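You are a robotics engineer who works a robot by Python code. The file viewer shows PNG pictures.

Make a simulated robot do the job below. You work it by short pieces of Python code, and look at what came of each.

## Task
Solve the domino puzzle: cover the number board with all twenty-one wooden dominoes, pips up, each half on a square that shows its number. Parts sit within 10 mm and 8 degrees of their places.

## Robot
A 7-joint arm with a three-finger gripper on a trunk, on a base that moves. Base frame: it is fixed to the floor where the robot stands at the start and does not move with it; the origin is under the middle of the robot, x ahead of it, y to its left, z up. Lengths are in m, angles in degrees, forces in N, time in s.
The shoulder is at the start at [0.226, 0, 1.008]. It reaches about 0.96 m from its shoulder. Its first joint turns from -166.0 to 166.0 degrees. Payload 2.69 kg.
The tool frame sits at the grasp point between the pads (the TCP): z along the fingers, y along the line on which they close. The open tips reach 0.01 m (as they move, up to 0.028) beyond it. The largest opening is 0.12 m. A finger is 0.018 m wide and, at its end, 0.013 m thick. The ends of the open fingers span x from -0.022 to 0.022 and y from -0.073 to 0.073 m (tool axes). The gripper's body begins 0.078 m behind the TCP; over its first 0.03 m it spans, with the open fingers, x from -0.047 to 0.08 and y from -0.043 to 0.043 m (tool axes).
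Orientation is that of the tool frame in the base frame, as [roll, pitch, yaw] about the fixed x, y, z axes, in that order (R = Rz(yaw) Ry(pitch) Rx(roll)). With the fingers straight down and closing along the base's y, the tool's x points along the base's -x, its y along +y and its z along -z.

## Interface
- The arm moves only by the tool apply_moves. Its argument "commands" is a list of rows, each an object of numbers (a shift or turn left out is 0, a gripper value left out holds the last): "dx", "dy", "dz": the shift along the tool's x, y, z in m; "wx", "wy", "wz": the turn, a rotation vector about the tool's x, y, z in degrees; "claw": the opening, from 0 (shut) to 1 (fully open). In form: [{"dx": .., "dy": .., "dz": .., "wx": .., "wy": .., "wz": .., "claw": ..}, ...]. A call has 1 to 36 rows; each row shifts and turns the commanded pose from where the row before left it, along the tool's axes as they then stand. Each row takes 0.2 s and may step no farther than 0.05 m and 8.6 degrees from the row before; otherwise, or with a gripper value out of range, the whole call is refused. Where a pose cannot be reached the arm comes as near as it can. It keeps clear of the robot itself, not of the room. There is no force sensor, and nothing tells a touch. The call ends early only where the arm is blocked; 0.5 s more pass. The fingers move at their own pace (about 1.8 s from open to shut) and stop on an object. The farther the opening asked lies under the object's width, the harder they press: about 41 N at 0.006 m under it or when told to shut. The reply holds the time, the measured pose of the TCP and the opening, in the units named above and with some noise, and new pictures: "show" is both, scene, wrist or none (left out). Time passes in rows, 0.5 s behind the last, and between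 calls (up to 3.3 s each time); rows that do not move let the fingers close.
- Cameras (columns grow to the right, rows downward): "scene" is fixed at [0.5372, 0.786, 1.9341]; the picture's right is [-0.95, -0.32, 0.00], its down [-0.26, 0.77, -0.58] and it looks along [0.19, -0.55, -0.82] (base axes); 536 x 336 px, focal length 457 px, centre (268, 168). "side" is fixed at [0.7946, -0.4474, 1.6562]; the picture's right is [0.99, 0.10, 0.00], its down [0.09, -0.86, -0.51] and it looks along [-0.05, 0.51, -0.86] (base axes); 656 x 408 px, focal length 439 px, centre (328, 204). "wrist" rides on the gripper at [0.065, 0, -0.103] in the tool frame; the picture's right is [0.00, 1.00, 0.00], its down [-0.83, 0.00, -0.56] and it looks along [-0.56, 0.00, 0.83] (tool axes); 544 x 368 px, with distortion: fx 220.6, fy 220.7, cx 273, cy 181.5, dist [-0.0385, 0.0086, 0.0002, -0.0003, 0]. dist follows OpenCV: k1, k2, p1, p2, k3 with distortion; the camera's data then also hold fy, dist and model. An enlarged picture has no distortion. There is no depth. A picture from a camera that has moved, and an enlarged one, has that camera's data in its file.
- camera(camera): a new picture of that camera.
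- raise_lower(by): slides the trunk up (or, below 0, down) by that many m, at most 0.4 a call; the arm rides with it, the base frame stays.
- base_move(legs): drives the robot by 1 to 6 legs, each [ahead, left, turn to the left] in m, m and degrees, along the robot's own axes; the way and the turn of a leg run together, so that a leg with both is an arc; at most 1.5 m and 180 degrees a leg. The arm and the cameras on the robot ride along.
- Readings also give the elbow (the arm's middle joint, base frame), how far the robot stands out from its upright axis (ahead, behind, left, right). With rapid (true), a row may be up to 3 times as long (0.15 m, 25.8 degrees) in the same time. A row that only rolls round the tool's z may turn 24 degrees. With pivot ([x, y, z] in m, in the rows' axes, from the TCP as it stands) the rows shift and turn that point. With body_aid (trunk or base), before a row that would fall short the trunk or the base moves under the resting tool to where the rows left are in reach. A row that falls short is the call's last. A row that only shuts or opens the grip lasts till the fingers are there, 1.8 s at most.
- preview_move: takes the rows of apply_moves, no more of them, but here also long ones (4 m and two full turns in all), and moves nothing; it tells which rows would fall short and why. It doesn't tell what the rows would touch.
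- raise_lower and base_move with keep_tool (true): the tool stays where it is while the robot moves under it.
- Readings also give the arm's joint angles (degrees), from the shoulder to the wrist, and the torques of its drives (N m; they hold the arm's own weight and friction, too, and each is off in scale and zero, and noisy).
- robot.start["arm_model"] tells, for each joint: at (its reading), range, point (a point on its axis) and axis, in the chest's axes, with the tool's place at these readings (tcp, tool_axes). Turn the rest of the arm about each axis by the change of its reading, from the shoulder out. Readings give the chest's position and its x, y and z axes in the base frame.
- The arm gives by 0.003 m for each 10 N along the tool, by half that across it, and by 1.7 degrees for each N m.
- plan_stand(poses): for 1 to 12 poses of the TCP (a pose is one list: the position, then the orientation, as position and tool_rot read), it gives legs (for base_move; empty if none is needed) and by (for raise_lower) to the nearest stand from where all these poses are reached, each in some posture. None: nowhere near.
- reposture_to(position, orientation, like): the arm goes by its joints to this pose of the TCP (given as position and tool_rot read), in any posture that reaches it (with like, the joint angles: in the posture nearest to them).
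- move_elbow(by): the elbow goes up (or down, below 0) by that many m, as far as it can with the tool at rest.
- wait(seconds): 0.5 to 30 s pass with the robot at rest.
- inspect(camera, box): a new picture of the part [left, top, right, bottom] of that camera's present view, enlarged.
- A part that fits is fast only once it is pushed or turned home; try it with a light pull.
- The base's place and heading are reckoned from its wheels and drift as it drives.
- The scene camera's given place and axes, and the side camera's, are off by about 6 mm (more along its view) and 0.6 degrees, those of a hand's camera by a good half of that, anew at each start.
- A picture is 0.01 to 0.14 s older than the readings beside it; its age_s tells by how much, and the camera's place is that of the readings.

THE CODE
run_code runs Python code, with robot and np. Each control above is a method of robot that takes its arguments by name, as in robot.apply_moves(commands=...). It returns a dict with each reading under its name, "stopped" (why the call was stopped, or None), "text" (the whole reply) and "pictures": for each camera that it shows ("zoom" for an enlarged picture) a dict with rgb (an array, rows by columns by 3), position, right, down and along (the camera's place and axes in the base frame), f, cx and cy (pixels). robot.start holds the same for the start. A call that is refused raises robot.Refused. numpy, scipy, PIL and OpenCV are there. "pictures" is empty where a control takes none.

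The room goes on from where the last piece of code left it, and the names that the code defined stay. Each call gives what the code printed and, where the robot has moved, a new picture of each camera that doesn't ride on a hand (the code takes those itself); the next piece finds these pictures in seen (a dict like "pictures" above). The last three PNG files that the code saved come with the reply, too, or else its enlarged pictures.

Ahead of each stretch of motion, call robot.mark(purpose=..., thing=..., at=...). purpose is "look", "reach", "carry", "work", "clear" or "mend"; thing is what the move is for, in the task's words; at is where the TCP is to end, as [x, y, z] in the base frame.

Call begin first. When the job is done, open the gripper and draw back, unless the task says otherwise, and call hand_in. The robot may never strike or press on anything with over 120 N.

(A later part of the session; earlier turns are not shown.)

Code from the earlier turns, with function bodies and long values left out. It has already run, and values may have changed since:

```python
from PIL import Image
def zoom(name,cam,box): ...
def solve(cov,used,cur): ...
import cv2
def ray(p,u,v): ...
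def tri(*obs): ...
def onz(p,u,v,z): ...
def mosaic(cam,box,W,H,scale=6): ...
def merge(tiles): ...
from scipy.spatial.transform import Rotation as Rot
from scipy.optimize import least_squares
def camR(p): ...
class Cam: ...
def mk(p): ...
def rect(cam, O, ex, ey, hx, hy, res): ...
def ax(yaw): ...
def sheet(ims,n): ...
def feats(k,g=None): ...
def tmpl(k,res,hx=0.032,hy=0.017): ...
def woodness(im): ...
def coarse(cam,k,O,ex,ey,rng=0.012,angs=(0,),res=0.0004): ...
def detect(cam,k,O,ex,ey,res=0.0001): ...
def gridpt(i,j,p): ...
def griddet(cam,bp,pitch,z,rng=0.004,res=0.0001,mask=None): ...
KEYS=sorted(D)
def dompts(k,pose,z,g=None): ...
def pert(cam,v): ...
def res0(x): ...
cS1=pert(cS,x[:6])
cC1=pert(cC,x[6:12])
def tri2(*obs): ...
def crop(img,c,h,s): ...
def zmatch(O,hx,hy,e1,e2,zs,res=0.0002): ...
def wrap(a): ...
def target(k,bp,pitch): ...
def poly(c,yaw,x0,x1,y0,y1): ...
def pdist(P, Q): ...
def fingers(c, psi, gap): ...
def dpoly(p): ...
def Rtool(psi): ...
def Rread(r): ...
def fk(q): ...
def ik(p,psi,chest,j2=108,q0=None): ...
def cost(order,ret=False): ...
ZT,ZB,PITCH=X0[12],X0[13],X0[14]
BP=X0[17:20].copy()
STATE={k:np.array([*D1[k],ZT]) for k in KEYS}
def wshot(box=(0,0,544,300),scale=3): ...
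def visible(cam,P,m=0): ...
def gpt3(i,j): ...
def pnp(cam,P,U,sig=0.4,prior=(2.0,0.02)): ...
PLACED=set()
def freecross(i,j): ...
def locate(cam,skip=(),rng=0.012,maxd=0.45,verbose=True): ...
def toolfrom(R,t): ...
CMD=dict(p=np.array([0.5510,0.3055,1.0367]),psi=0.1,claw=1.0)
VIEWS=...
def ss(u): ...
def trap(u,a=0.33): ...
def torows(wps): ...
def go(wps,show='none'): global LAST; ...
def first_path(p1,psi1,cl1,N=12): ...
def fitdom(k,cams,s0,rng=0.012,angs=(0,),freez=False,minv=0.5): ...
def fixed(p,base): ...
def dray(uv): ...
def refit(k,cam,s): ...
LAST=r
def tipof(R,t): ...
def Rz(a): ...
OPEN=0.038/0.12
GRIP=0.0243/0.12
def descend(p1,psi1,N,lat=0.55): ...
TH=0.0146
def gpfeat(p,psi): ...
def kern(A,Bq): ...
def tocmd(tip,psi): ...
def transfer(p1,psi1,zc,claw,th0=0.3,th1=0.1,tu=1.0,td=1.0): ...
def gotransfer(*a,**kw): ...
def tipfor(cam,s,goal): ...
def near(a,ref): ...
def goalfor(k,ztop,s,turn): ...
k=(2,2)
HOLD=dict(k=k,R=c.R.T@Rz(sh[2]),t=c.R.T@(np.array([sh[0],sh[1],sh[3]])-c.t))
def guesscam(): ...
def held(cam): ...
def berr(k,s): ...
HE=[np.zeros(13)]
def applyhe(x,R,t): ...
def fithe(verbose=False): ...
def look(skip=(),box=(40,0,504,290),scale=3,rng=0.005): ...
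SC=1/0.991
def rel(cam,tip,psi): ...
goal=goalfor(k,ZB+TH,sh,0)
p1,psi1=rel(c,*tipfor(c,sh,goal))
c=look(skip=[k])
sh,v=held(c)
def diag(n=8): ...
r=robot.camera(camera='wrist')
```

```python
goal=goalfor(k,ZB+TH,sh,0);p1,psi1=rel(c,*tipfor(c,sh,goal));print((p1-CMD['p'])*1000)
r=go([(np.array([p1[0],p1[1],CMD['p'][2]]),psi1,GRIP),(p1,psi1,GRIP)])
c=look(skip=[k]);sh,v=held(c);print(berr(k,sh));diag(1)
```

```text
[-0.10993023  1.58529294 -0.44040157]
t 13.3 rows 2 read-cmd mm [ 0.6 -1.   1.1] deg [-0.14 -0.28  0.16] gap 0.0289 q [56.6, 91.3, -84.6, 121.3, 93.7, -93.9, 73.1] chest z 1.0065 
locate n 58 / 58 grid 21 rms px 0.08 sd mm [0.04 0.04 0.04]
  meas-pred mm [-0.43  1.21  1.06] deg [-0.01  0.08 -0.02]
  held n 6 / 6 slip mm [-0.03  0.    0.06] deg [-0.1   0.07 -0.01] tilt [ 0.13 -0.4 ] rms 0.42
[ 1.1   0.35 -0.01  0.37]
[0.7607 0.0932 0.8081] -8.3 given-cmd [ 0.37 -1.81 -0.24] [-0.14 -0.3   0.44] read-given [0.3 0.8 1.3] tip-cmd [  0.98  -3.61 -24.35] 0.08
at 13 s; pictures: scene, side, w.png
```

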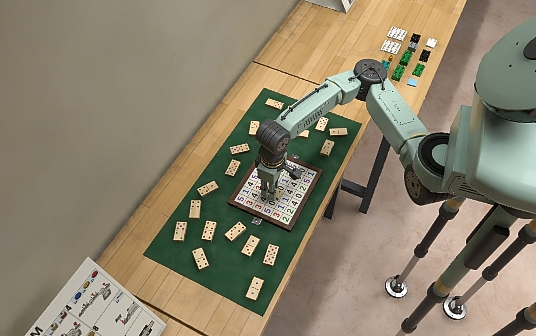

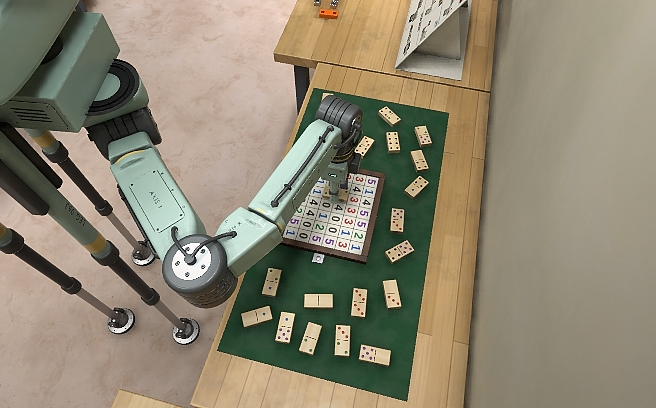

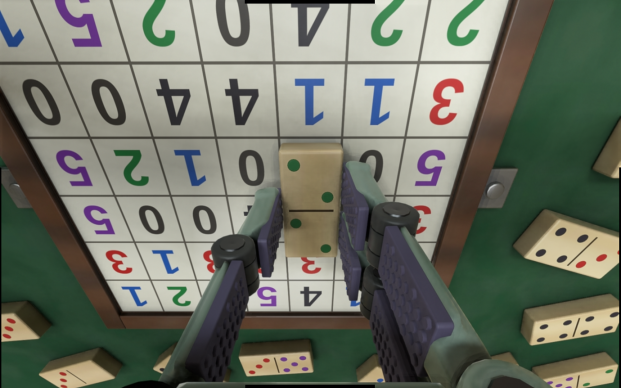

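```python
def quick(skip):
    import io,contextlib
    with contextlib.redirect_stdout(io.StringIO()):
        c=look(skip=skip);sh,v=held(c)
    return c,sh,v
for i in range(3):
    LAST=robot.wait(seconds=0.5);c,sh,v=quick([k]);print(LAST['time_s'],berr(k,sh),(v[3:]*1000).round(2),LAST['joint angles'],LAST['joint torques']);diag(1)
```

```text
13.8 [ 1.08  0.4  -0.01  0.41] [-0.04  0.    0.06] [56.6, 91.3, -84.6, 121.4, 93.7, -93.9, 73.1] [-0.72, 10.94, 8.31, -0.78, -0.08, -0.1, -0.02]
[0.7607 0.0932 0.8081] -8.3 given-cmd [ 0.39 -1.79 -0.23] [-0.13 -0.31  0.44] read-given [0.2 0.9 1.3] tip-cmd [  0.97  -3.57 -24.32] 0.08
14.3 [ 1.06  0.39 -0.    0.4 ] [-0.03  0.    0.06] [56.6, 91.3, -84.6, 121.4, 93.7, -93.9, 73.1] [-0.74, 10.72, 8.22, -0.59, -0.02, -0.05, -0.06]
[0.7607 0.0932 0.8081] -8.3 given-cmd [ 0.39 -1.79 -0.23] [-0.13 -0.31  0.45] read-given [0.1 0.9 1.3] tip-cmd [  0.95  -3.57 -24.33] 0.09
14.8 [ 1.06  0.39 -0.01  0.4 ] [-0.04  0.    0.07] [56.6, 91.3, -84.6, 121.4, 93.7, -93.9, 73.1] [-0.73, 10.93, 8.27, -0.92, -0.07, -0.09, -0.03]
[0.7607 0.0932 0.8081] -8.3 given-cmd [ 0.39 -1.79 -0.23] [-0.13 -0.31  0.45] read-given [0.1 0.9 1.3] tip-cmd [  0.95  -3.57 -24.33] 0.09
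at 15 s; pictures: scene, side, w.png
```

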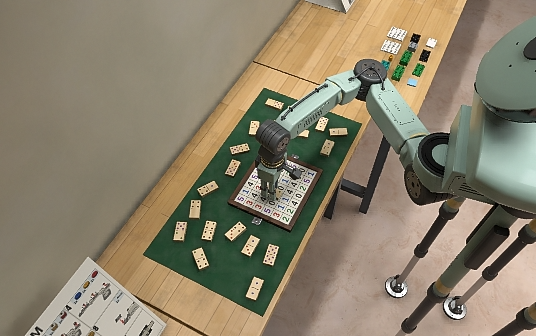

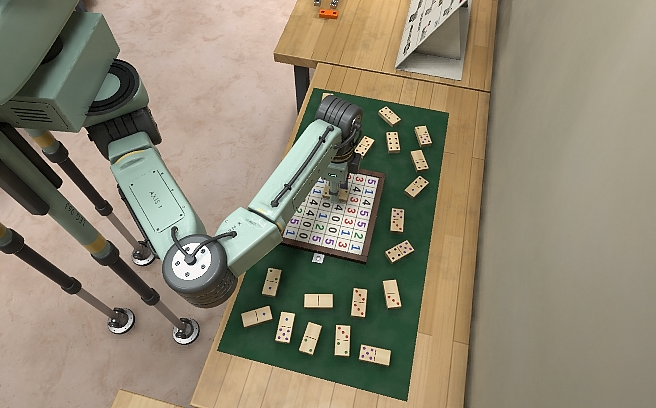

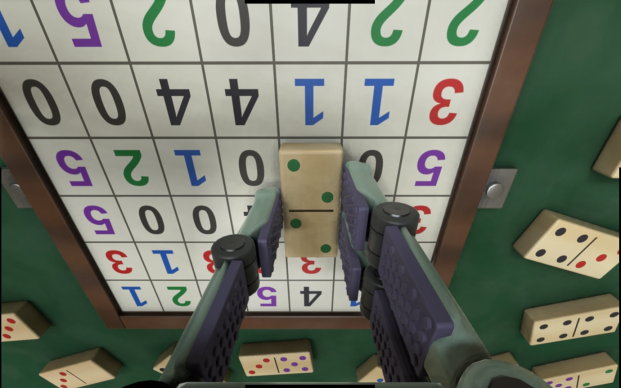

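```python
del VIEWS[-3:]
p1=CMD['p']+np.array([-0.0008,-0.0003,0])
r=go([(p1,CMD['psi'],GRIP)])
c,sh,v=quick([k]);print(LAST['time_s'],berr(k,sh),(v[3:]*1000).round(2));diag(2)
```

```text
t 15.4 rows 1 read-cmd mm [-0.9 -1.3  0.7] deg [-0.14 -0.28  0.16] gap 0.0289 q [56.8, 91.3, -84.6, 121.6, 93.7, -93.9, 73.2] chest z 1.0065 
15.4 [ 0.08 -0.04  0.01  0.34] [-0.03  0.    0.06]
[0.7607 0.0932 0.8081] -8.3 given-cmd [ 0.37 -1.81 -0.24] [-0.14 -0.3   0.44] read-given [0.3 0.8 1.3] tip-cmd [  0.98  -3.61 -24.35] 0.08
[0.7599 0.0929 0.8081] -8.3 given-cmd [-0.02 -1.12  1.32] [-0.09 -0.36  0.44] read-given [-0.8 -0.2 -0.6] tip-cmd [  0.72  -3.56 -24.38] 0.11
at 15 s; pictures: scene, side, w.png
```

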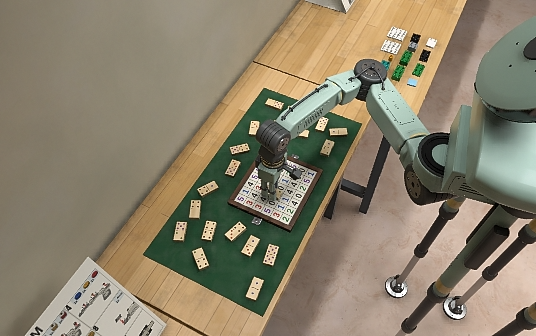

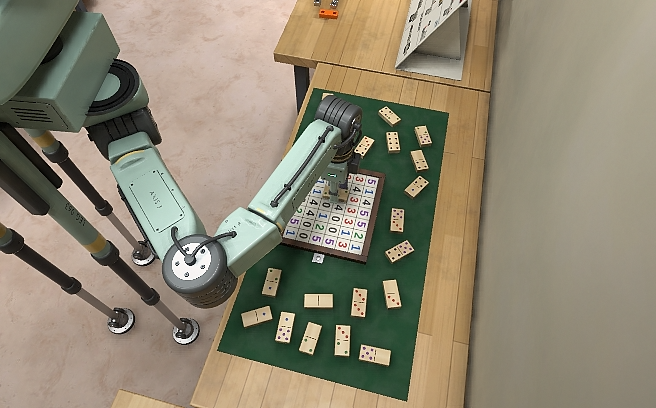

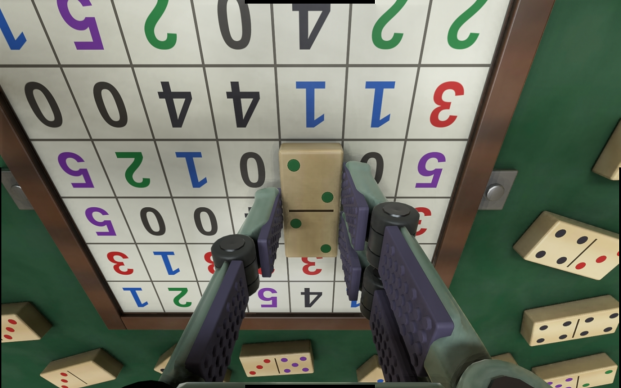

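```python
import io,contextlib
ZTP=[ZB+TH]
def rnd(p): return [round(float(v),4) for v in p]
def nm(k): return f"domino {k[0]}-{k[1]}"
def slook(skip=(),**kw):
    b=io.StringIO()
    try:
        with contextlib.redirect_stdout(b): c=look(skip=skip,**kw)
    except Exception: print(b.getvalue());raise
    v=VIEWS[-1];p,ps,_=tipof(c.R,c.t);v['tag']=TAG[0];v['q']=LAST['joint angles']
    print('  ',TAG[0],b.getvalue().split('sd')[0].strip(),'| tip-cmd',((p-CMD['p'])*1000).round(2),round(wrap(ps-CMD['psi']),2))
    return c
TAG=['']
def go(wps,show='none'):
    global LAST
    rows=torows(wps);r=robot.apply_moves(commands=rows,show=show);LAST=r
    CMD.update(p=np.array(wps[-1][0],float),psi=wps[-1][1],claw=wps[-1][2])
    e=np.array(r['position'])-CMD['p']
    print('t',r['time_s'],'rows',len(rows),'gap',r['finger_gap'],'q',r['joint angles'],'cz',r['chest position'][2],'STOP '+str(r['stopped']) if r['stopped'] else '')
    if r['stopped'] or np.linalg.norm(e)>0.006: print(r['text']);raise RuntimeError('move fell short')
    return r
def release(k,sh):
    global c
    robot.mark(purpose="clear",thing=nm(k),at=rnd(CMD['p']))
    go([(CMD['p'],CMD['psi'],OPEN)]);TAG[0]='released';c=slook(skip=[k])
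    s0=sh.copy();s0[3]=ZTP[0]
    s,n,info=fitdom(k,[c],s0,rng=0.003,minv=0.3,freez=len(feats(k))>=5)
    print('  placed',k,'err',berr(k,s),n,info);STATE[k]=s;PLACED.add(k);HOLD['k']=None
    return s
def approach(k,pp):
    global c
    s=STATE[k];ps=near(s[2] if abs(wrap(s[2]-pp))<90 else s[2]+180,pp)
    p1,psi1=tocmd(np.array([s[0],s[1],ZT+0.014]),ps)
    robot.mark(purpose="reach",thing=nm(k),at=rnd(p1-[0,0,0.02]))
    gotransfer(p1,psi1,ZCR[0],OPEN,th0=0.3,th1=0.3,tu=0.9,td=1.0)
    TAG[0]='pregrasp';c=slook(skip=[k])
    s2,n,info=fitdom(k,[c],s,rng=0.006,angs=(0,),minv=0.55)
    if s2 is None: raise RuntimeError(f'domino not where it was {info}')
    d=(s2-s)[:3]*[1000,1000,1];print('  seen',k,d.round(2),n,info)
    if np.abs(d).max()>0.8: raise RuntimeError('domino moved')
ZCR=[0.850]
k=(2,2);s=release(k,sh);print(s[3]-ZB)
approach((1,4),51)
```

```text
t 16.0 rows 1 gap 0.0381 q [56.8, 91.3, -84.6, 121.6, 93.7, -93.9, 73.2] cz 1.0065 
   released locate n 52 / 52 grid 18 rms px 0.07 | tip-cmd [  0.78  -3.58 -24.72] 0.1
  placed (2, 2) err [ 0.27 -0.06 -0.02 -0.76] 6 ([0.42], 0.1)
0.013844852289729648
refused: row 5 steps farther than a row can; nothing moved
t 19.1 rows 14 gap 0.0381 q [30.9, 90.7, -84.5, 76.2, 89.5, -95.7, -6.2] cz 1.0096 
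   pregrasp locate n 19 / 19 grid 0 rms px 0.05 | tip-cmd [ -0.15  -3.43 -25.23] -0.24
  seen (1, 4) [-0.05 -0.02  0.04] 7 ([0.87], 0.12)
at 19 s; pictures: scene, side, w.png
```

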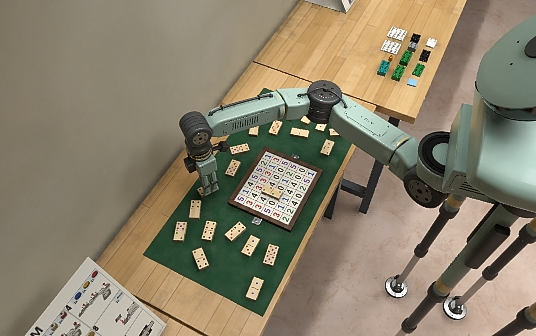

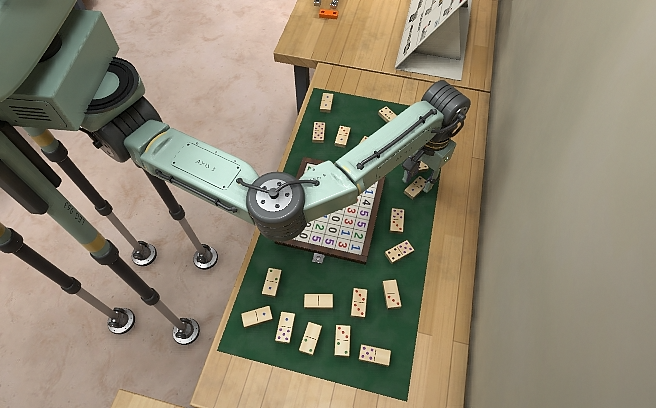

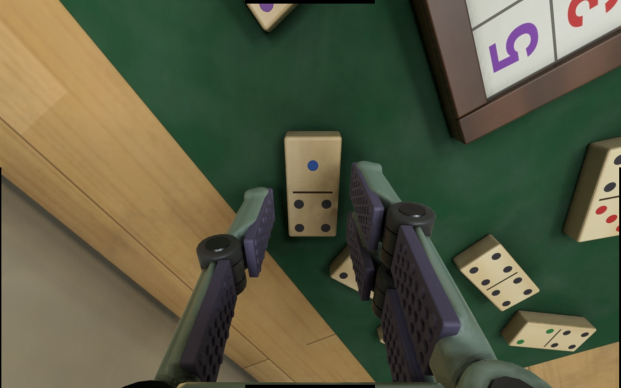

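```python
TH=0.01385;ZTP[0]=ZB+TH
def fixshot(cam,P,scale=6):
    base,f0,c0_,W,H=(cS1,439.2,(328,204),656,408) if cam=='side' else (cC1,457.4,(268,168),536,336)
    u=Cam(base.R,base.t,f0,*c0_).proj(np.array(P));w,h=W/scale,H/scale
    return fixed(robot.inspect(camera=cam,box=[u[0]-w/2,u[1]-h/2,u[0]+w/2,u[1]+h/2])['pictures']['zoom'],base)
cb=fixshot('scene',[BP[0],BP[1],ZB],4);s,n,info=fitdom((2,2),[cb],np.array([*STATE[2,2][:3],ZTP[0]]),rng=0.003);print(berr((2,2),s),n,info)
def grasp(k,depth):
    global c,HOLD
    s=STATE[k];p,ps,_=tipof(c.R,c.t)
    p1,psi1=rel(c,[s[0],s[1],ZT-depth],s[2] if abs(wrap(s[2]-ps))<90 else s[2]+180)
    print('  corr',((p1-CMD['p'])*1000).round(2),round(psi1-CMD['psi'],2))
    robot.mark(purpose="reach",thing=nm(k),at=rnd(p1))
    go(descend(p1,psi1,4,0.5)+[(p1,psi1,OPEN),(p1,psi1,GRIP)])
    TAG[0]='grasped';c=slook(skip=[k])
    sh,n,info=fitdom(k,[c],s,rng=0.004,minv=0.3);p,ps,_=tipof(c.R,c.t)
    print('  shift',((sh-s)[:3]*[1000,1000,1]).round(2),'depth',round((ZT-p[2])*1000,2),n,info)
    if not 0.026<LAST['finger_gap']<0.031: raise RuntimeError('grip width')
    STATE[k]=sh;HOLD=dict(k=k,R=c.R.T@Rz(sh[2]),t=c.R.T@(np.array([sh[0],sh[1],sh[3]])-c.t),depth=ZT-p[2])
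def sheld():
    b=io.StringIO()
    with contextlib.redirect_stdout(b): sh,v=held(c)
    print('  ',b.getvalue().strip(),'| err',berr(HOLD['k'],sh));return sh,v
def carry(k,pl,above=0.005,off=(0,0)):
    global c,sh
    sh=STATE[k];p,ps0,_=tipof(c.R,c.t)
    goal=goalfor(k,ZB+2*TH+above,sh,pl-CMD['psi']);ex,ey=ax(BP[2]);goal[:2]+=(off[0]*ex+off[1]*ey)[:2]
    tip,ps=tipfor(c,sh,goal);ps=near(ps,pl);assert abs(ps-pl)<5
    p1,psi1=tocmd(tip,ps)
    robot.mark(purpose="carry",thing=nm(k),at=rnd(p1-[0,0,TH+above]))
    gotransfer(p1,psi1,ZCR[0]+0.005,GRIP,th0=0.3,th1=0.4,tu=1.0,td=1.0)
    TAG[0]='preplace';c=slook(skip=[k]);sh,v=sheld()
k=(1,4);grasp(k,0.007);carry(k,172)
```

```text
[ 0.26 -0.1   0.06  0.  ] 6 ([0.74], 0.03)
  corr [ -1.22  -0.3  -20.63] -0.1
t 21.4 rows 6 gap 0.029 q [31.4, 89.6, -86.2, 77.3, 88.9, -93.7, -5.6] cz 1.0093 
   grasped locate n 18 / 18 grid 0 rms px 0.03 | tip-cmd [ -1.32  -2.7  -24.97] -0.2
  shift [-0.99  0.78  0.17] depth 6.93 6 ([0.73], 0.25)
t 26.1 rows 22 gap 0.029 q [47.6, 88.5, -81.3, 107.9, 91.2, -98.7, -111.3] cz 1.0102 
   preplace locate n 45 / 45 grid 15 rms px 0.05 | tip-cmd [  1.49  -3.27 -25.17] -0.16
   held n 7 / 7 slip mm [-0.04  0.04  0.01] deg [ 0.19  0.01 -0.08] tilt [0.08 0.07] rms 0.29 | err [ 1.32  0.1  -0.2  18.88]
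at 26 s; pictures: scene, side, w.png
```

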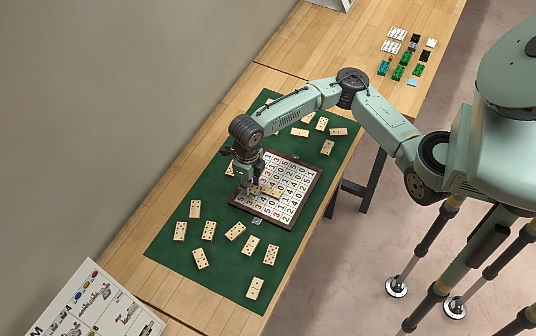

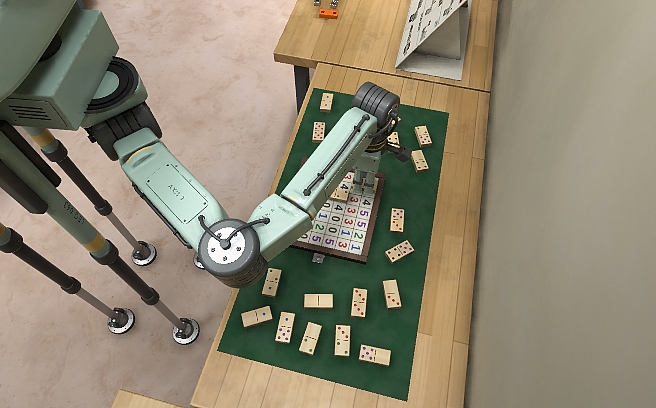

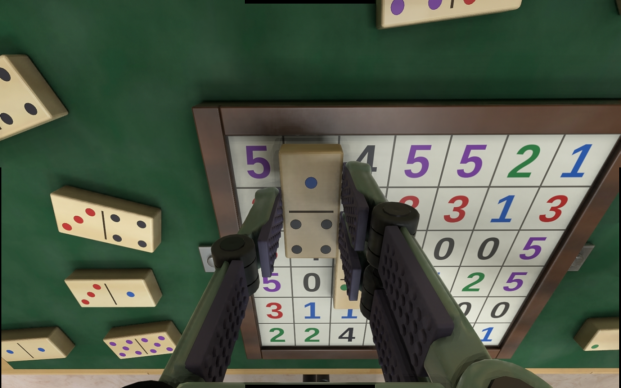

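```python
LOG=[]
def lower(k,h=0.0004,gain=0.7,off=(0,0),N=5,lat=0.35):
    global c,sh
    goal=goalfor(k,ZB+TH+h,sh,0);ex,ey=ax(BP[2]);goal[:2]+=(off[0]*ex+off[1]*ey)[:2]
    p1,psi1=rel(c,*tipfor(c,sh,goal));p1[:2]=CMD['p'][:2]+gain*(p1-CMD['p'])[:2]
    d=p1-CMD['p'];pa=tipof(c.R,c.t)[0];q0=LAST['joint angles']
    robot.mark(purpose="carry",thing=nm(k),at=rnd(p1))
    go(descend(p1,psi1,N,lat) if N>1 else [(p1,psi1,CMD['claw'])])
    TAG[0]='low';c=slook(skip=[k]);sh,v=sheld();ex_=tipof(c.R,c.t)[0]-pa-d/SC
    print('   corr',(d*1000).round(2),'extra',(ex_*1000).round(2));LOG.append((d,ex_,q0,LAST['joint angles']))
    return v
v=lower(k)
```

```text
t 27.4 rows 5 gap 0.029 q [48.0, 86.9, -82.9, 108.6, 89.2, -97.7, -111.7] cz 1.0103 
   low locate n 43 / 43 grid 15 rms px 0.07 | tip-cmd [  0.42  -3.75 -25.03] 0.12
   held n 7 / 7 slip mm [-0.05  0.04  0.03] deg [ 0.2  -0.01 -0.08] tilt [0.08 0.1 ] rms 0.29 | err [-0.6  -0.59  0.29  0.38]
   corr [ -0.93   0.06 -18.64] extra [-1.08 -0.47 -0.04]
at 27 s; pictures: scene, side, w.png
```

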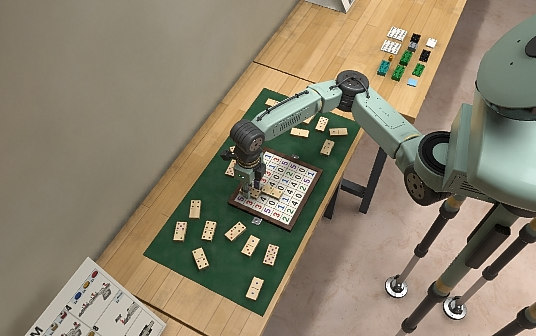

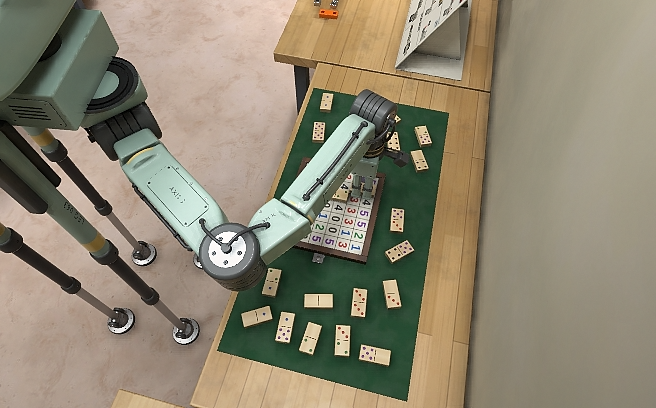

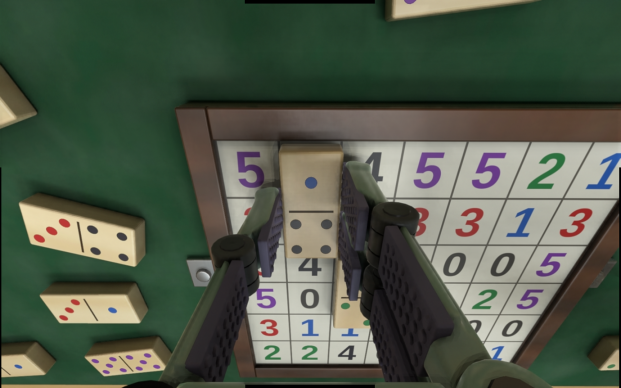

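```python
qs={5:([56.3,93.0,-82.3,121.2,96.4,-95.0,73.1],1.0065),6:([57.0,91.3,-84.6,121.6,93.7,-93.9,73.0],1.0065),7:([56.6,91.3,-84.6,121.35,93.7,-93.9,73.1],1.0065),8:([56.8,91.3,-84.6,121.6,93.7,-93.9,73.2],1.0065),3:([15.1,95.0,-85.2,95.1,95.4,-94.1,54.6],1.0066),4:([10.6,92.5,-88.7,92.4,92.7,-91.1,55.0],1.0064)}
for i,v in enumerate(VIEWS):
    q=v.get('q') or (qs[i][0] if i in qs else None)
    if q is None: continue
    a,R,_=fk(q);a=Rz(0.1)@a+np.array([0.2486,0.063,0]);R=Rz(0.1)@R;p,ps,Rm=tipof(*v['meas'])
    pt=np.array([0.77,0.07,0.79])+(p-np.array([0.77,0.07,0.79]))*SC
    print(i,v.get('tag',''),'fk-cmd',((a-v['cmd'][0])[:2]*1000).round(2),np.degrees(Rot.from_matrix(R@Rtool(v['cmd'][1]).T).as_rotvec()).round(2),'true-cmd',((pt-v['cmd'][0])*1000).round(2),np.degrees(Rot.from_matrix(Rm@Rtool(v['cmd'][1]).T).as_rotvec()).round(2),'read-cmd',((v['read'][1]-v['cmd'][0])*1000).round(1))
```

```text
3  fk-cmd [-0.35 -0.21] [ 0.21 -0.05 -0.32] true-cmd [  0.31  -2.68 -25.34] [ 0.02 -0.   -0.36] read-cmd [-1.3 -1.   0.2]
4  fk-cmd [-0.12 -0.66] [ 0.11  0.14 -0.03] true-cmd [  0.9   -2.59 -25.36] [-0.03  0.15 -0.11] read-cmd [-0.8 -1.7  0.9]
5  fk-cmd [-1.55  0.67] [-0.06 -0.16  0.14] true-cmd [ -0.35  -2.05 -25.23] [-0.23 -0.02  0.08] read-cmd [-2.3  0.5  0.6]
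6  fk-cmd [-1.18 -0.99] [-0.09 -0.23  0.13] true-cmd [ -0.25  -3.63 -24.77] [-0.27 -0.04  0.09] read-cmd [-1.9 -0.9  0.6]
7  fk-cmd [ 0.05 -0.42] [-0.07 -0.22  0.19] true-cmd [  0.9   -3.44 -24.41] [-0.25 -0.02  0.08] read-cmd [ 0.6 -1.   1.1]
8  fk-cmd [-0.37 -0.84] [-0.09 -0.23  0.14] true-cmd [  0.63  -3.38 -24.44] [-0.25 -0.06  0.11] read-cmd [-0.9 -1.3  0.7]
9 released fk-cmd [-0.37 -0.84] [-0.09 -0.23  0.14] true-cmd [  0.7   -3.4  -24.78] [-0.25 -0.05  0.1 ] read-cmd [-0.8 -1.4  0.4]
10 pregrasp fk-cmd [ 0.67 -0.47] [-0.05  0.23 -0.12] true-cmd [  1.5   -2.83 -25.22] [-0.19  0.15 -0.24] read-cmd [ 0.5  0.1 -0.8]
11 grasped fk-cmd [-0.57  0.64] [ 0.03  0.15 -0.08] true-cmd [  0.3   -2.1  -25.15] [-0.21  0.11 -0.2 ] read-cmd [-1.  -0.8  1.7]
12 preplace fk-cmd [ 1.19 -0.44] [ 0.01 -0.06 -0.1 ] true-cmd [  1.98  -2.91 -25.06] [ 0.15 -0.16 -0.16] read-cmd [ 0.3 -0.9  0.6]
13 low fk-cmd [ 0.63 -1.03] [-0.04 -0.1   0.17] true-cmd [  0.9   -3.38 -25.1 ] [ 0.12 -0.19  0.12] read-cmd [-0.3 -0.6 -0.1]
at 27 s; pictures: none, as the robot has not moved
```

```python
cF=c
s=release(k,sh)
approach((5,5),92)
ex,ey=ax(BP[2])
O=np.array([BP[0],BP[1],ZB])+ex*3*PITCH-ey*0.02
a=rect(cF,O,ex,ey,0.02,0.012,0.00005)[0]
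O2=np.array([BP[0],BP[1],ZB])+ey*3.5*PITCH
b=rect(cS1,O2,ey,-ex,0.02,0.012,0.00005)[0];b2=rect(cC1,O2,ey,-ex,0.02,0.012,0.00005)[0]
im=np.vstack([a[100:300],b[100:300],b2[100:300]]).copy();im=np.clip(im.astype(float)**0.7*5.3,0,255).astype(np.uint8)
for x_ in range(0,800,20): im[::200,x_]=255;im[1::200,x_]=255;im[2::200,x_]=255
im[:,400]=(255,0,0);Image.fromarray(im).save('frame.png');print(np.array([ex,ey,[0,0,1]])@(cF.t-O))
```

```text
t 28.2 rows 1 gap 0.0378 q [48.0, 86.9, -82.9, 108.6, 89.2, -97.7, -111.7] cz 1.0103 
   released locate n 42 / 42 grid 14 rms px 0.06 | tip-cmd [  0.5   -3.73 -25.04] 0.12
  placed (1, 4) err [-0.56 -0.61  0.23  0.04] 7 ([0.79], 0.06)
t 31.8 rows 16 gap 0.0378 q [28.4, 93.5, -85.1, 121.0, 95.5, -92.5, 1.5] cz 1.0082 
   pregrasp locate n 26 / 26 grid 0 rms px 0.06 | tip-cmd [  1.49  -4.4  -25.29] -0.26
  seen (5, 5) [-0.    0.03 -0.01] 12 ([0.88], 0.19)
[0.03420095 0.07894178 0.13715693]
at 32 s; pictures: scene, side, w.png, frame.png
```

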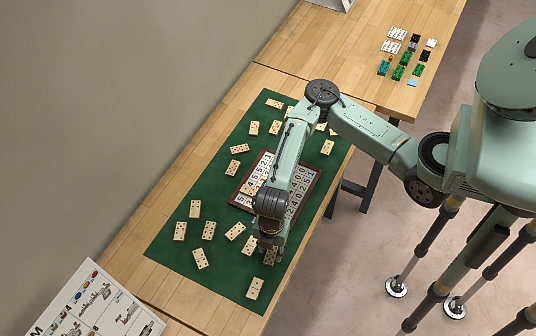

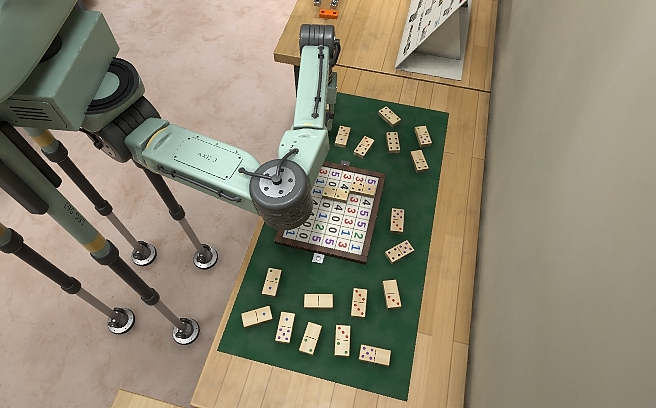

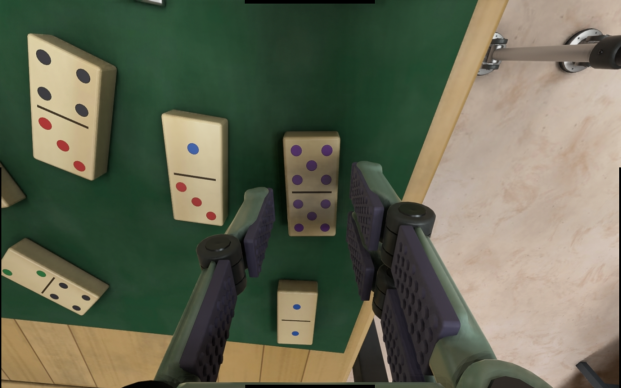

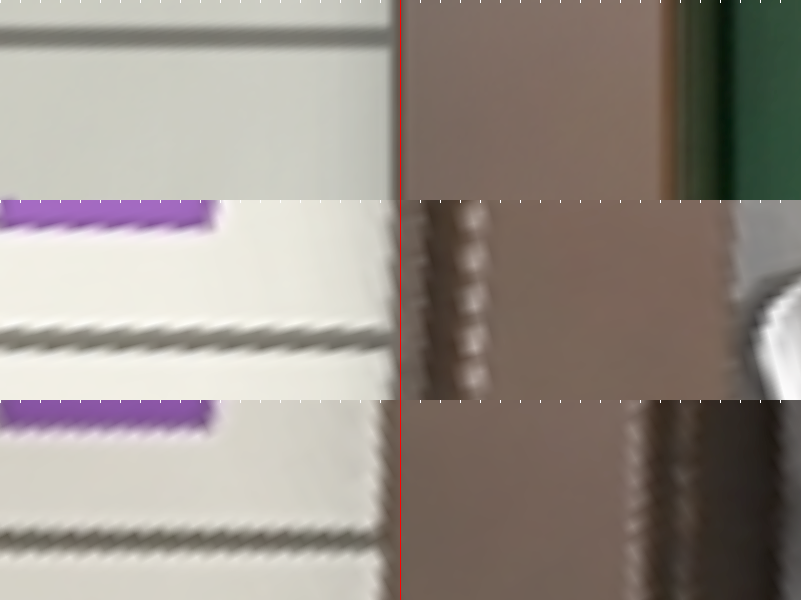

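```python
HL,HW=0.0580/2/SC,0.0280/2/SC
def bframe(s):
    ex,ey=ax(BP[2]);d=np.array([s[0]-BP[0],s[1]-BP[1],0]);return np.array([d@ex,d@ey,s[2]-BP[2]])
def bpoly(b): return poly(b,b[2],-HL,HL,-HW,HW)
def room(k,b=None):
    """free travel (mm) of domino k from board pose b along -x,+x,-y,+y until it meets a placed domino / the frame; and what limits it"""
    b=bframe(target(k,BP,PITCH)) if b is None else b;P=bpoly(b);out=[]
    for axn,sg in((0,-1),(0,1),(1,-1),(1,1)):
        lim=(3 if axn==0 else 3.5)*PITCH+0.0012;fr=(lim-(sg*P[:,axn]).max())*1000;best=(fr,'F') if fr<8 else (8.0,'-')
        for j in PLACED:
            if j==k: continue
            Q=bpoly(bframe(STATE[j]))
            if pdist(P,Q)>0.008 or sg*(Q.mean(0)-P.mean(0))[axn]<0.02: continue
            o=1-axn
            if min(P[:,o].max(),Q[:,o].max())-max(P[:,o].min(),Q[:,o].min())<0.005: continue
            for t in np.arange(-3,8,0.05):
                sh_=np.zeros(2);sh_[axn]=sg*t/1000
                if pdist(P+sh_,Q)<0:
                    if t<best[0]: best=(t,j)
                    break
        out.append((round(float(best[0]),2),best[1]))
    return out
def aim(k):
    rm=room(k);off=[]
    for lo,hi in((rm[0],rm[1]),(rm[2],rm[3])):
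        a=1.3 if lo[1]=='-' else lo[0];b=1.3 if hi[1]=='-' else hi[0]
        off.append(float(np.clip((b-a)/2,-0.9,0.9))/1000)
    print('  room',rm,'aim',np.round(np.array(off)*1000,2));return tuple(off)
k=(5,5);OFF=aim(k);grasp(k,0.005);carry(k,-8,off=OFF);v=lower(k,gain=0.55,off=OFF)
```

```text
room [(8.0, '-'), (8.0, '-'), (2.19, 'F'), (8.0, '-')] aim [ 0.   -0.44]
  corr [ -0.25  -0.8  -19.33] 0.3
t 34.0 rows 6 gap 0.0287 q [28.7, 92.2, -87.4, 121.5, 93.3, -91.1, 1.0] cz 1.0082 
   grasped locate n 23 / 23 grid 0 rms px 0.28 | tip-cmd [  1.34  -4.52 -24.96] -0.05
  shift [-0.09 -0.02  0.1 ] depth 4.84 9 ([0.77], 0.22)
t 38.1 rows 19 gap 0.0287 q [74.4, 95.4, -84.2, 122.6, 97.5, -92.2, 56.7] cz 1.0085 
   preplace locate n 68 / 68 grid 13 rms px 0.11 | tip-cmd [  0.88  -1.74 -25.  ] 0.17
   held n 11 / 12 slip mm [ 0.02 -0.01  0.03] deg [ 0.1  -0.08 -0.01] tilt [-0.04  0.44] rms 0.51 | err [ 0.38  0.41 -0.04 18.57]
t 39.4 rows 5 gap 0.0287 q [74.5, 94.7, -86.6, 122.9, 95.7, -90.5, 56.6] cz 1.0079 
   low locate n 55 / 55 grid 11 rms px 0.11 | tip-cmd [  1.58  -1.78 -24.21] 0.19
   held n 11 / 12 slip mm [ 0.02 -0.01  0.03] deg [ 0.1  -0.07 -0.  ] tilt [-0.07  0.42] rms 0.5 | err [ 0.86 -0.01  0.01  1.03]
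   corr [ -0.28  -0.44 -18.34] extra [ 0.7  -0.04  0.62]
at 39 s; pictures: scene, side, w.png
```

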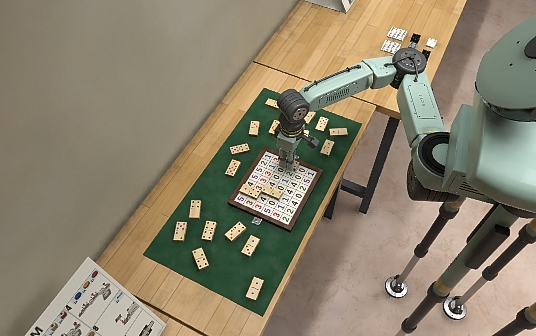

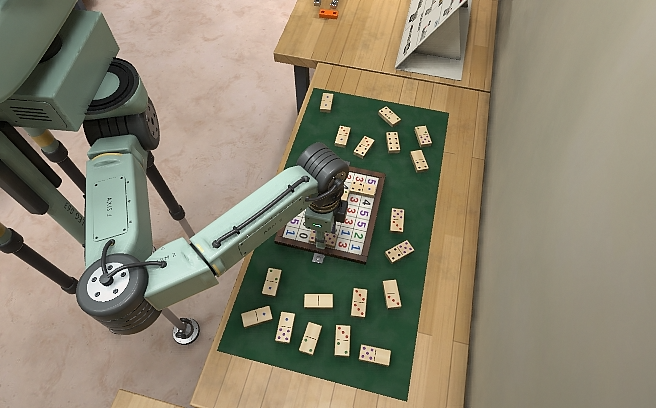

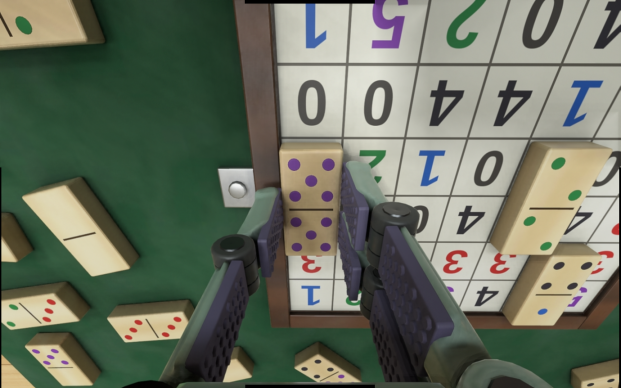

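```python
def offerr(k,sh,off): e=berr(k,sh);return np.array([e[0]-off[0]*1000,e[1]-off[1]*1000,e[2],e[3]])
def settle(k,off,h=0.0003,tol=0.6,n=3):
    for i in range(n):
        e=offerr(k,sh,off)
        if max(abs(e[0]),abs(e[1]))<tol and abs(e[2])<0.6 and e[3]-h*1000<0.9: return True
        lower(k,h=h,gain=0.7,off=off,N=1)
    e=offerr(k,sh,off);return max(abs(e[0]),abs(e[1]))<tol+0.3
def survey(keys=None,update=False):
    """check the dominoes with the two fixed cameras"""
    cams=[fixed(merge(mosaic('side',[225,80,445,385],656,408,3)),cS1),fixed(merge(mosaic('scene',[155,88,360,305],536,336,3)),cC1)]
    out={};unseen=[];worst=0
    for k_ in keys or KEYS:
        if k_==HOLD.get('k'): continue
        s2,n,info=fitdom(k_,cams,STATE[k_],rng=0.002,minv=0.55)
        if s2 is None: unseen.append(k_);continue
        d=(s2-STATE[k_])[:3]*[1000,1000,1];out[k_]=s2
        if abs(d[:2]).max()>0.4 or abs(d[2])>0.7: print('  changed',k_,d.round(2),n,info)
    print('  survey: seen',len(out),'hidden',unseen)
    Image.fromarray(cv2.resize(cams[1].rgb,None,fx=0.5,fy=0.5,interpolation=cv2.INTER_AREA)).save('w.png');return out
assert settle(k,OFF)
s=release(k,sh)
approach((0,5),-6)
_=survey()
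```

```text
t 40.0 rows 1 gap 0.0287 q [74.5, 94.7, -86.7, 122.9, 95.6, -90.5, 56.6] cz 1.0079 
   low locate n 55 / 55 grid 11 rms px 0.14 | tip-cmd [  2.25  -1.78 -24.42] 0.18
   held n 11 / 12 slip mm [ 0.03 -0.01  0.03] deg [ 0.11 -0.09 -0.  ] tilt [-0.03  0.4 ] rms 0.5 | err [ 0.91 -0.23  0.    0.09]
   corr [-0.65 -0.22 -0.74] extra [ 0.66 -0.   -0.21]
t 40.5 rows 1 gap 0.0287 q [74.7, 94.7, -86.6, 123.1, 95.6, -90.5, 56.6] cz 1.0079 
   low locate n 52 / 52 grid 10 rms px 0.11 | tip-cmd [  1.95  -1.92 -24.59] 0.2
   held n 11 / 12 slip mm [ 0.02 -0.01  0.03] deg [ 0.11 -0.07 -0.  ] tilt [-0.08  0.4 ] rms 0.49 | err [-0.01 -0.56  0.02  0.12]
   corr [-0.66 -0.06  0.21] extra [-0.31 -0.14 -0.17]
t 41.4 rows 1 gap 0.0381 q [74.7, 94.6, -86.6, 123.1, 95.6, -90.5, 56.6] cz 1.0079 
   released locate n 49 / 49 grid 9 rms px 0.11 | tip-cmd [  1.95  -1.93 -24.62] 0.2
  placed (5, 5) err [ 0.02 -0.59  0.   -0.04] 12 ([0.65], 0.09)
t 44.5 rows 13 gap 0.0381 q [69.5, 92.6, -87.1, 74.9, 91.7, -93.5, 12.0] cz 1.0129 
   pregrasp locate n 20 / 20 grid 0 rms px 0.07 | tip-cmd [  0.2    0.25 -24.25] -0.28
  seen (0, 5) [-0.    0.03  0.09] 7 ([0.89], 0.08)
  survey: seen 19 hidden [(0, 0), (0, 5)]
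at 44 s; pictures: scene, side, w.png
```

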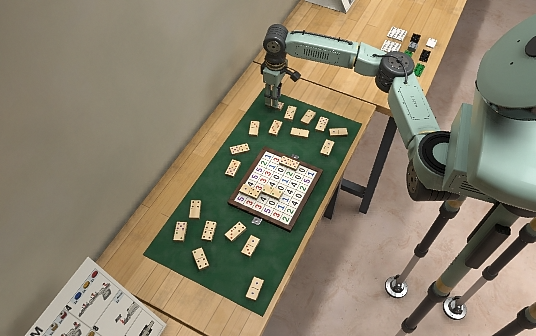

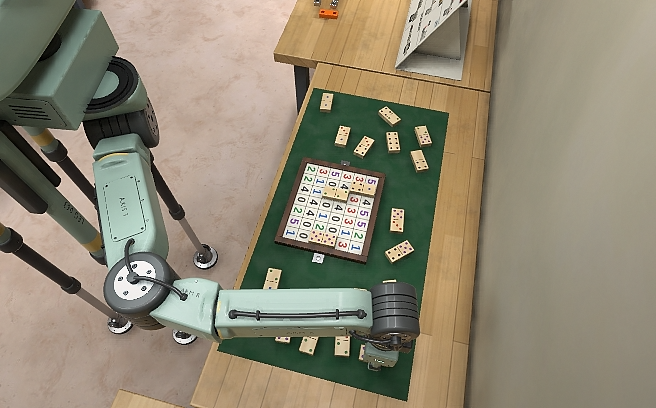

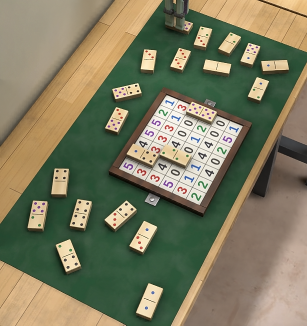

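```python
k=(0,5);t=target(k,BP,PITCH);p1,psi1=tocmd(np.array([t[0],t[1],ZB+2*TH-0.001]),-98.13)
w=transfer(p1,psi1,0.855,OPEN,th1=0.4);w+=[(p1-[0,0,0.019],psi1-0.5,OPEN)]
print(len(w),robot.preview_move(commands=torows(w))['text'])
```

```text
19 every row is in reach
at 44 s; pictures: scene, side
```

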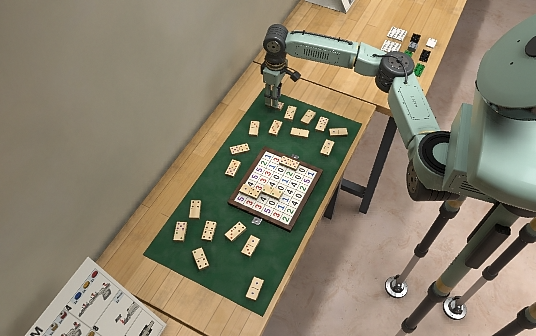

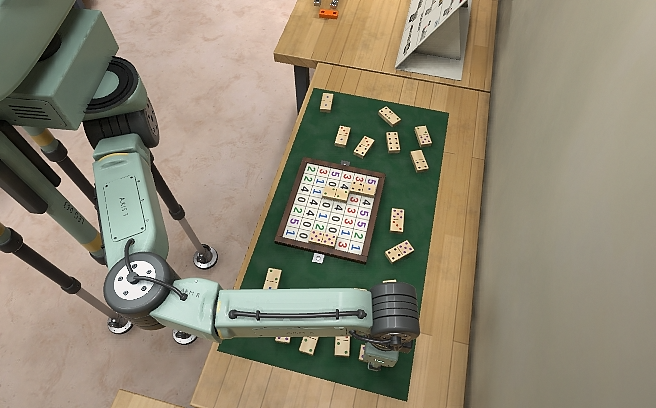

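```python
def nojam(v):
    if np.abs(v[3:]).max()>0.0005 or np.degrees(np.abs(v[:3])).max()>1.0: raise RuntimeError('domino shifted in the hand')
def setdown(k,pl,depth=0.006):
    global OFF
    OFF=aim(k);grasp(k,depth);carry(k,pl,off=OFF)
    e=offerr(k,sh,OFF)
    if max(abs(e[:2]))>3.5: raise RuntimeError('far off')
    v=lower(k,h=0.0006,gain=0.6,off=OFF);nojam(v)
    assert settle(k,OFF,tol=0.7)
    nojam(held_quiet())
def held_quiet():
    with contextlib.redirect_stdout(io.StringIO()): return held(c)[1]
setdown(k,-98)
```

```text
room [(8.0, '-'), (8.0, '-'), (2.05, (2, 2)), (2.19, 'F')] aim [0.   0.07]
  corr [  1.03   0.03 -20.43] 0.48
t 46.6 rows 6 gap 0.0289 q [69.3, 90.8, -87.9, 74.9, 90.1, -92.2, 11.3] cz 1.0128 
   grasped locate n 18 / 18 grid 0 rms px 0.1 | tip-cmd [  0.64   0.62 -24.2 ] 0.01
  shift [0.24 0.34 0.57] depth 6.13 6 ([0.74], 0.14)
t 50.6 rows 18 gap 0.0289 q [51.2, 104.4, -88.9, 121.8, 102.8, -83.5, 168.5] cz 1.0073 
   preplace locate n 43 / 43 grid 5 rms px 0.09 | tip-cmd [  0.77  -3.69 -24.42] 0.1
   held n 4 / 7 slip mm [-0.04 -0.02 -0.08] deg [ 0.05 -0.21  0.03] tilt [ 0.16 -0.11] rms 0.46 | err [-0.81  0.22 -0.09 19.39]
t 51.9 rows 5 gap 0.0289 q [50.7, 103.1, -91.7, 122.1, 100.2, -81.7, 169.0] cz 1.0104 
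   low locate n 32 / 32 grid 7 rms px 0.1 | tip-cmd [  0.98  -3.32 -24.27] 0.01
   held n 4 / 7 slip mm [-0.04 -0.02 -0.07] deg [-0.   -0.13  0.02] tilt [ 0.07 -0.11] rms 0.42 | err [-0.16  0.53 -0.1   0.58]
   corr [  0.47  -0.16 -18.96] extra [ 0.22  0.37 -0.02]
at 52 s; pictures: scene, side, w.png
```

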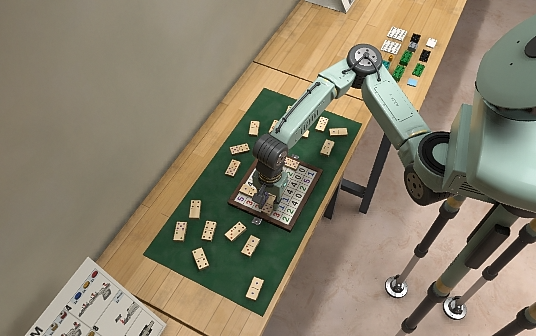

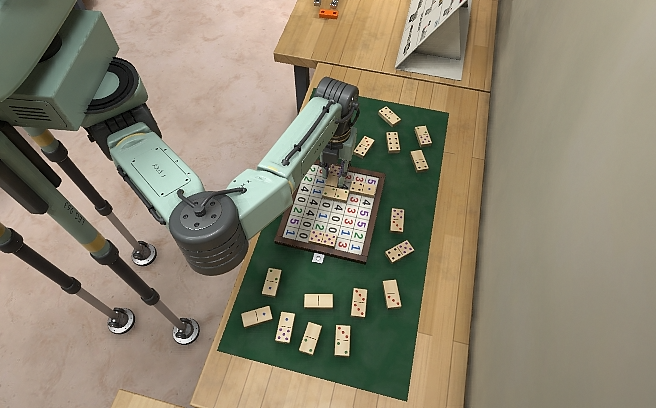

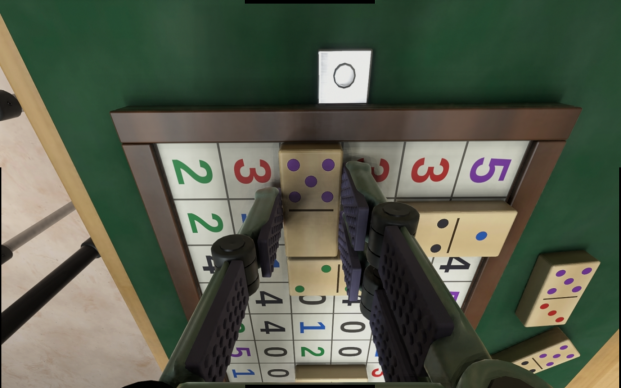

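```python
_detect=detect
def detect(cam,k,O,ex,ey,res=0.0001):
    im=rect(cam,O,ex,ey,0.027,0.012,0.001)[0];lev=np.percentile(woodness(im),70)
    if 30<lev<160: cam=Cam(cam.R,cam.t,cam.f,cam.cx,cam.cy,cam.rgb.astype(np.float32)*np.float32(200/lev))
    return _detect(cam,k,O,ex,ey,res)
s=release(k,sh)
k=(1,2);approach(k,-95);setdown(k,82)
```

```text
t 52.7 rows 1 gap 0.0379 q [50.7, 103.1, -91.7, 122.0, 100.2, -81.7, 168.9] cz 1.0103 
   released locate n 34 / 34 grid 7 rms px 0.11 | tip-cmd [  1.06  -3.39 -24.41] 0.02
  placed (0, 5) err [ 0.    0.54  0.01 -0.09] 6 ([0.66], 0.12)
t 55.9 rows 14 gap 0.0379 q [100.2, 97.7, -85.3, 131.6, 98.9, -88.4, 126.7] cz 1.0053 
   pregrasp locate n 13 / 13 grid 0 rms px 0.08 | tip-cmd [  1.92  -0.62 -24.71] 0.1
  seen (1, 2) [ 0.04 -0.03  0.06] 5 ([0.95], 0.19)
  room [(8.0, '-'), (8.0, '-'), (2.6, (5, 5)), (8.0, '-')] aim [ 0.   -0.65]
  corr [  0.48  -0.64 -19.67] 0.16
t 58.2 rows 6 gap 0.0291 q [100.0, 96.2, -88.0, 131.8, 95.9, -87.3, 126.9] cz 1.0053 
   grasped locate n 12 / 12 grid 0 rms px 0.08 | tip-cmd [  2.07  -0.84 -24.21] -0.05
  shift [ 0.14 -0.08 -0.04] depth 5.68 5 ([0.85], 0.16)
t 64.3 rows 28 gap 0.0291 q [69.4, 91.7, -81.4, 125.8, 96.3, -96.0, -24.8] cz 1.0053 
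   preplace locate n 42 / 42 grid 7 rms px 0.12 | tip-cmd [  1.13  -2.4  -24.7 ] -0.23
   held n 5 / 5 slip mm [-0.06  0.05 -0.16] deg [ 0.27  0.04 -0.04] tilt [0.06 0.4 ] rms 0.68 | err [-0.4  -1.05 -0.16 19.21]
t 65.5 rows 5 gap 0.0291 q [69.5, 90.9, -84.2, 126.1, 94.1, -94.2, -25.3] cz 1.0049 
   low locate n 41 / 41 grid 7 rms px 0.12 | tip-cmd [  1.05  -2.29 -25.32] 0.1
   held n 5 / 5 slip mm [-0.05  0.06 -0.12] deg [ 0.28 -0.02 -0.07] tilt [0.09 0.4 ] rms 0.58 | err [-0.25 -0.73  0.3  -0.16]
   corr [  0.28   0.2  -18.78] extra [-0.08  0.11 -0.8 ]
at 66 s; pictures: scene, side, w.png
```

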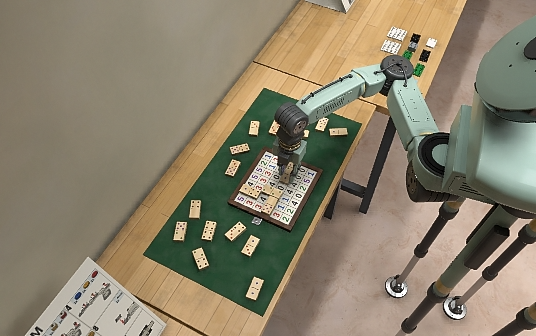

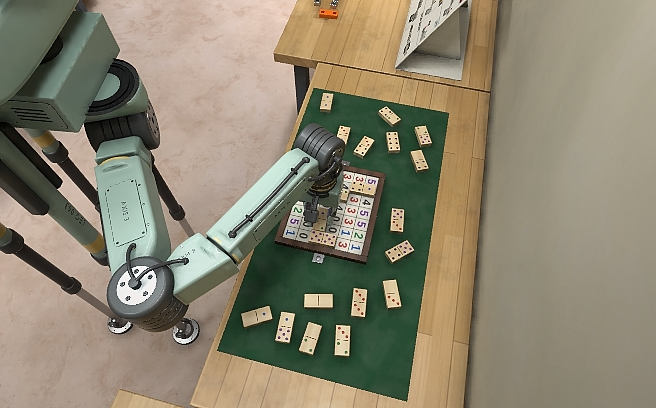

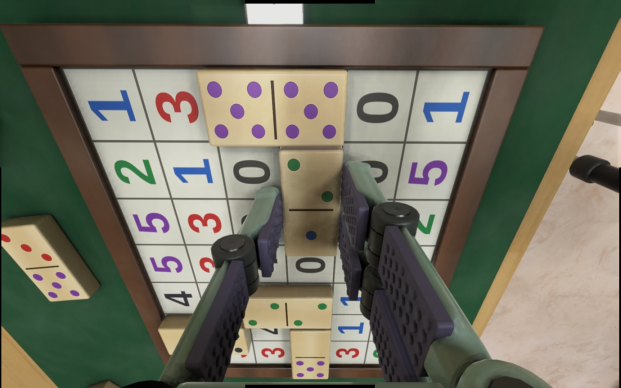

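```python
s=release(k,sh)
k=(1,3);approach(k,82);setdown(k,172)
```

```text
t 66.1 rows 1 gap 0.0378 q [69.5, 90.9, -84.2, 126.2, 94.1, -94.2, -25.3] cz 1.0049 
   released locate n 40 / 40 grid 5 rms px 0.14 | tip-cmd [  1.07  -2.12 -25.32] 0.11
Traceback (most recent call last):
  File "code43", line 1, in <module>
    s=release(k,sh)
  File "code33", line 28, in release
    print('  placed',k,'err',berr(k,s),n,info);STATE[k]=s;PLACED.add(k);HOLD['k']=None
                             ~~~~^^^^^
  File "code26", line 36, in berr
    t=target(k,BP,PITCH);ex,ey=ax(BP[2]);d=np.array([s[0]-t[0],s[1]-t[1],0]);a=wrap(s[2]-t[2])
                                                     ~^^^
TypeError: 'NoneType' object is not subscriptable
at 66 s; pictures: scene, side, w.png
```

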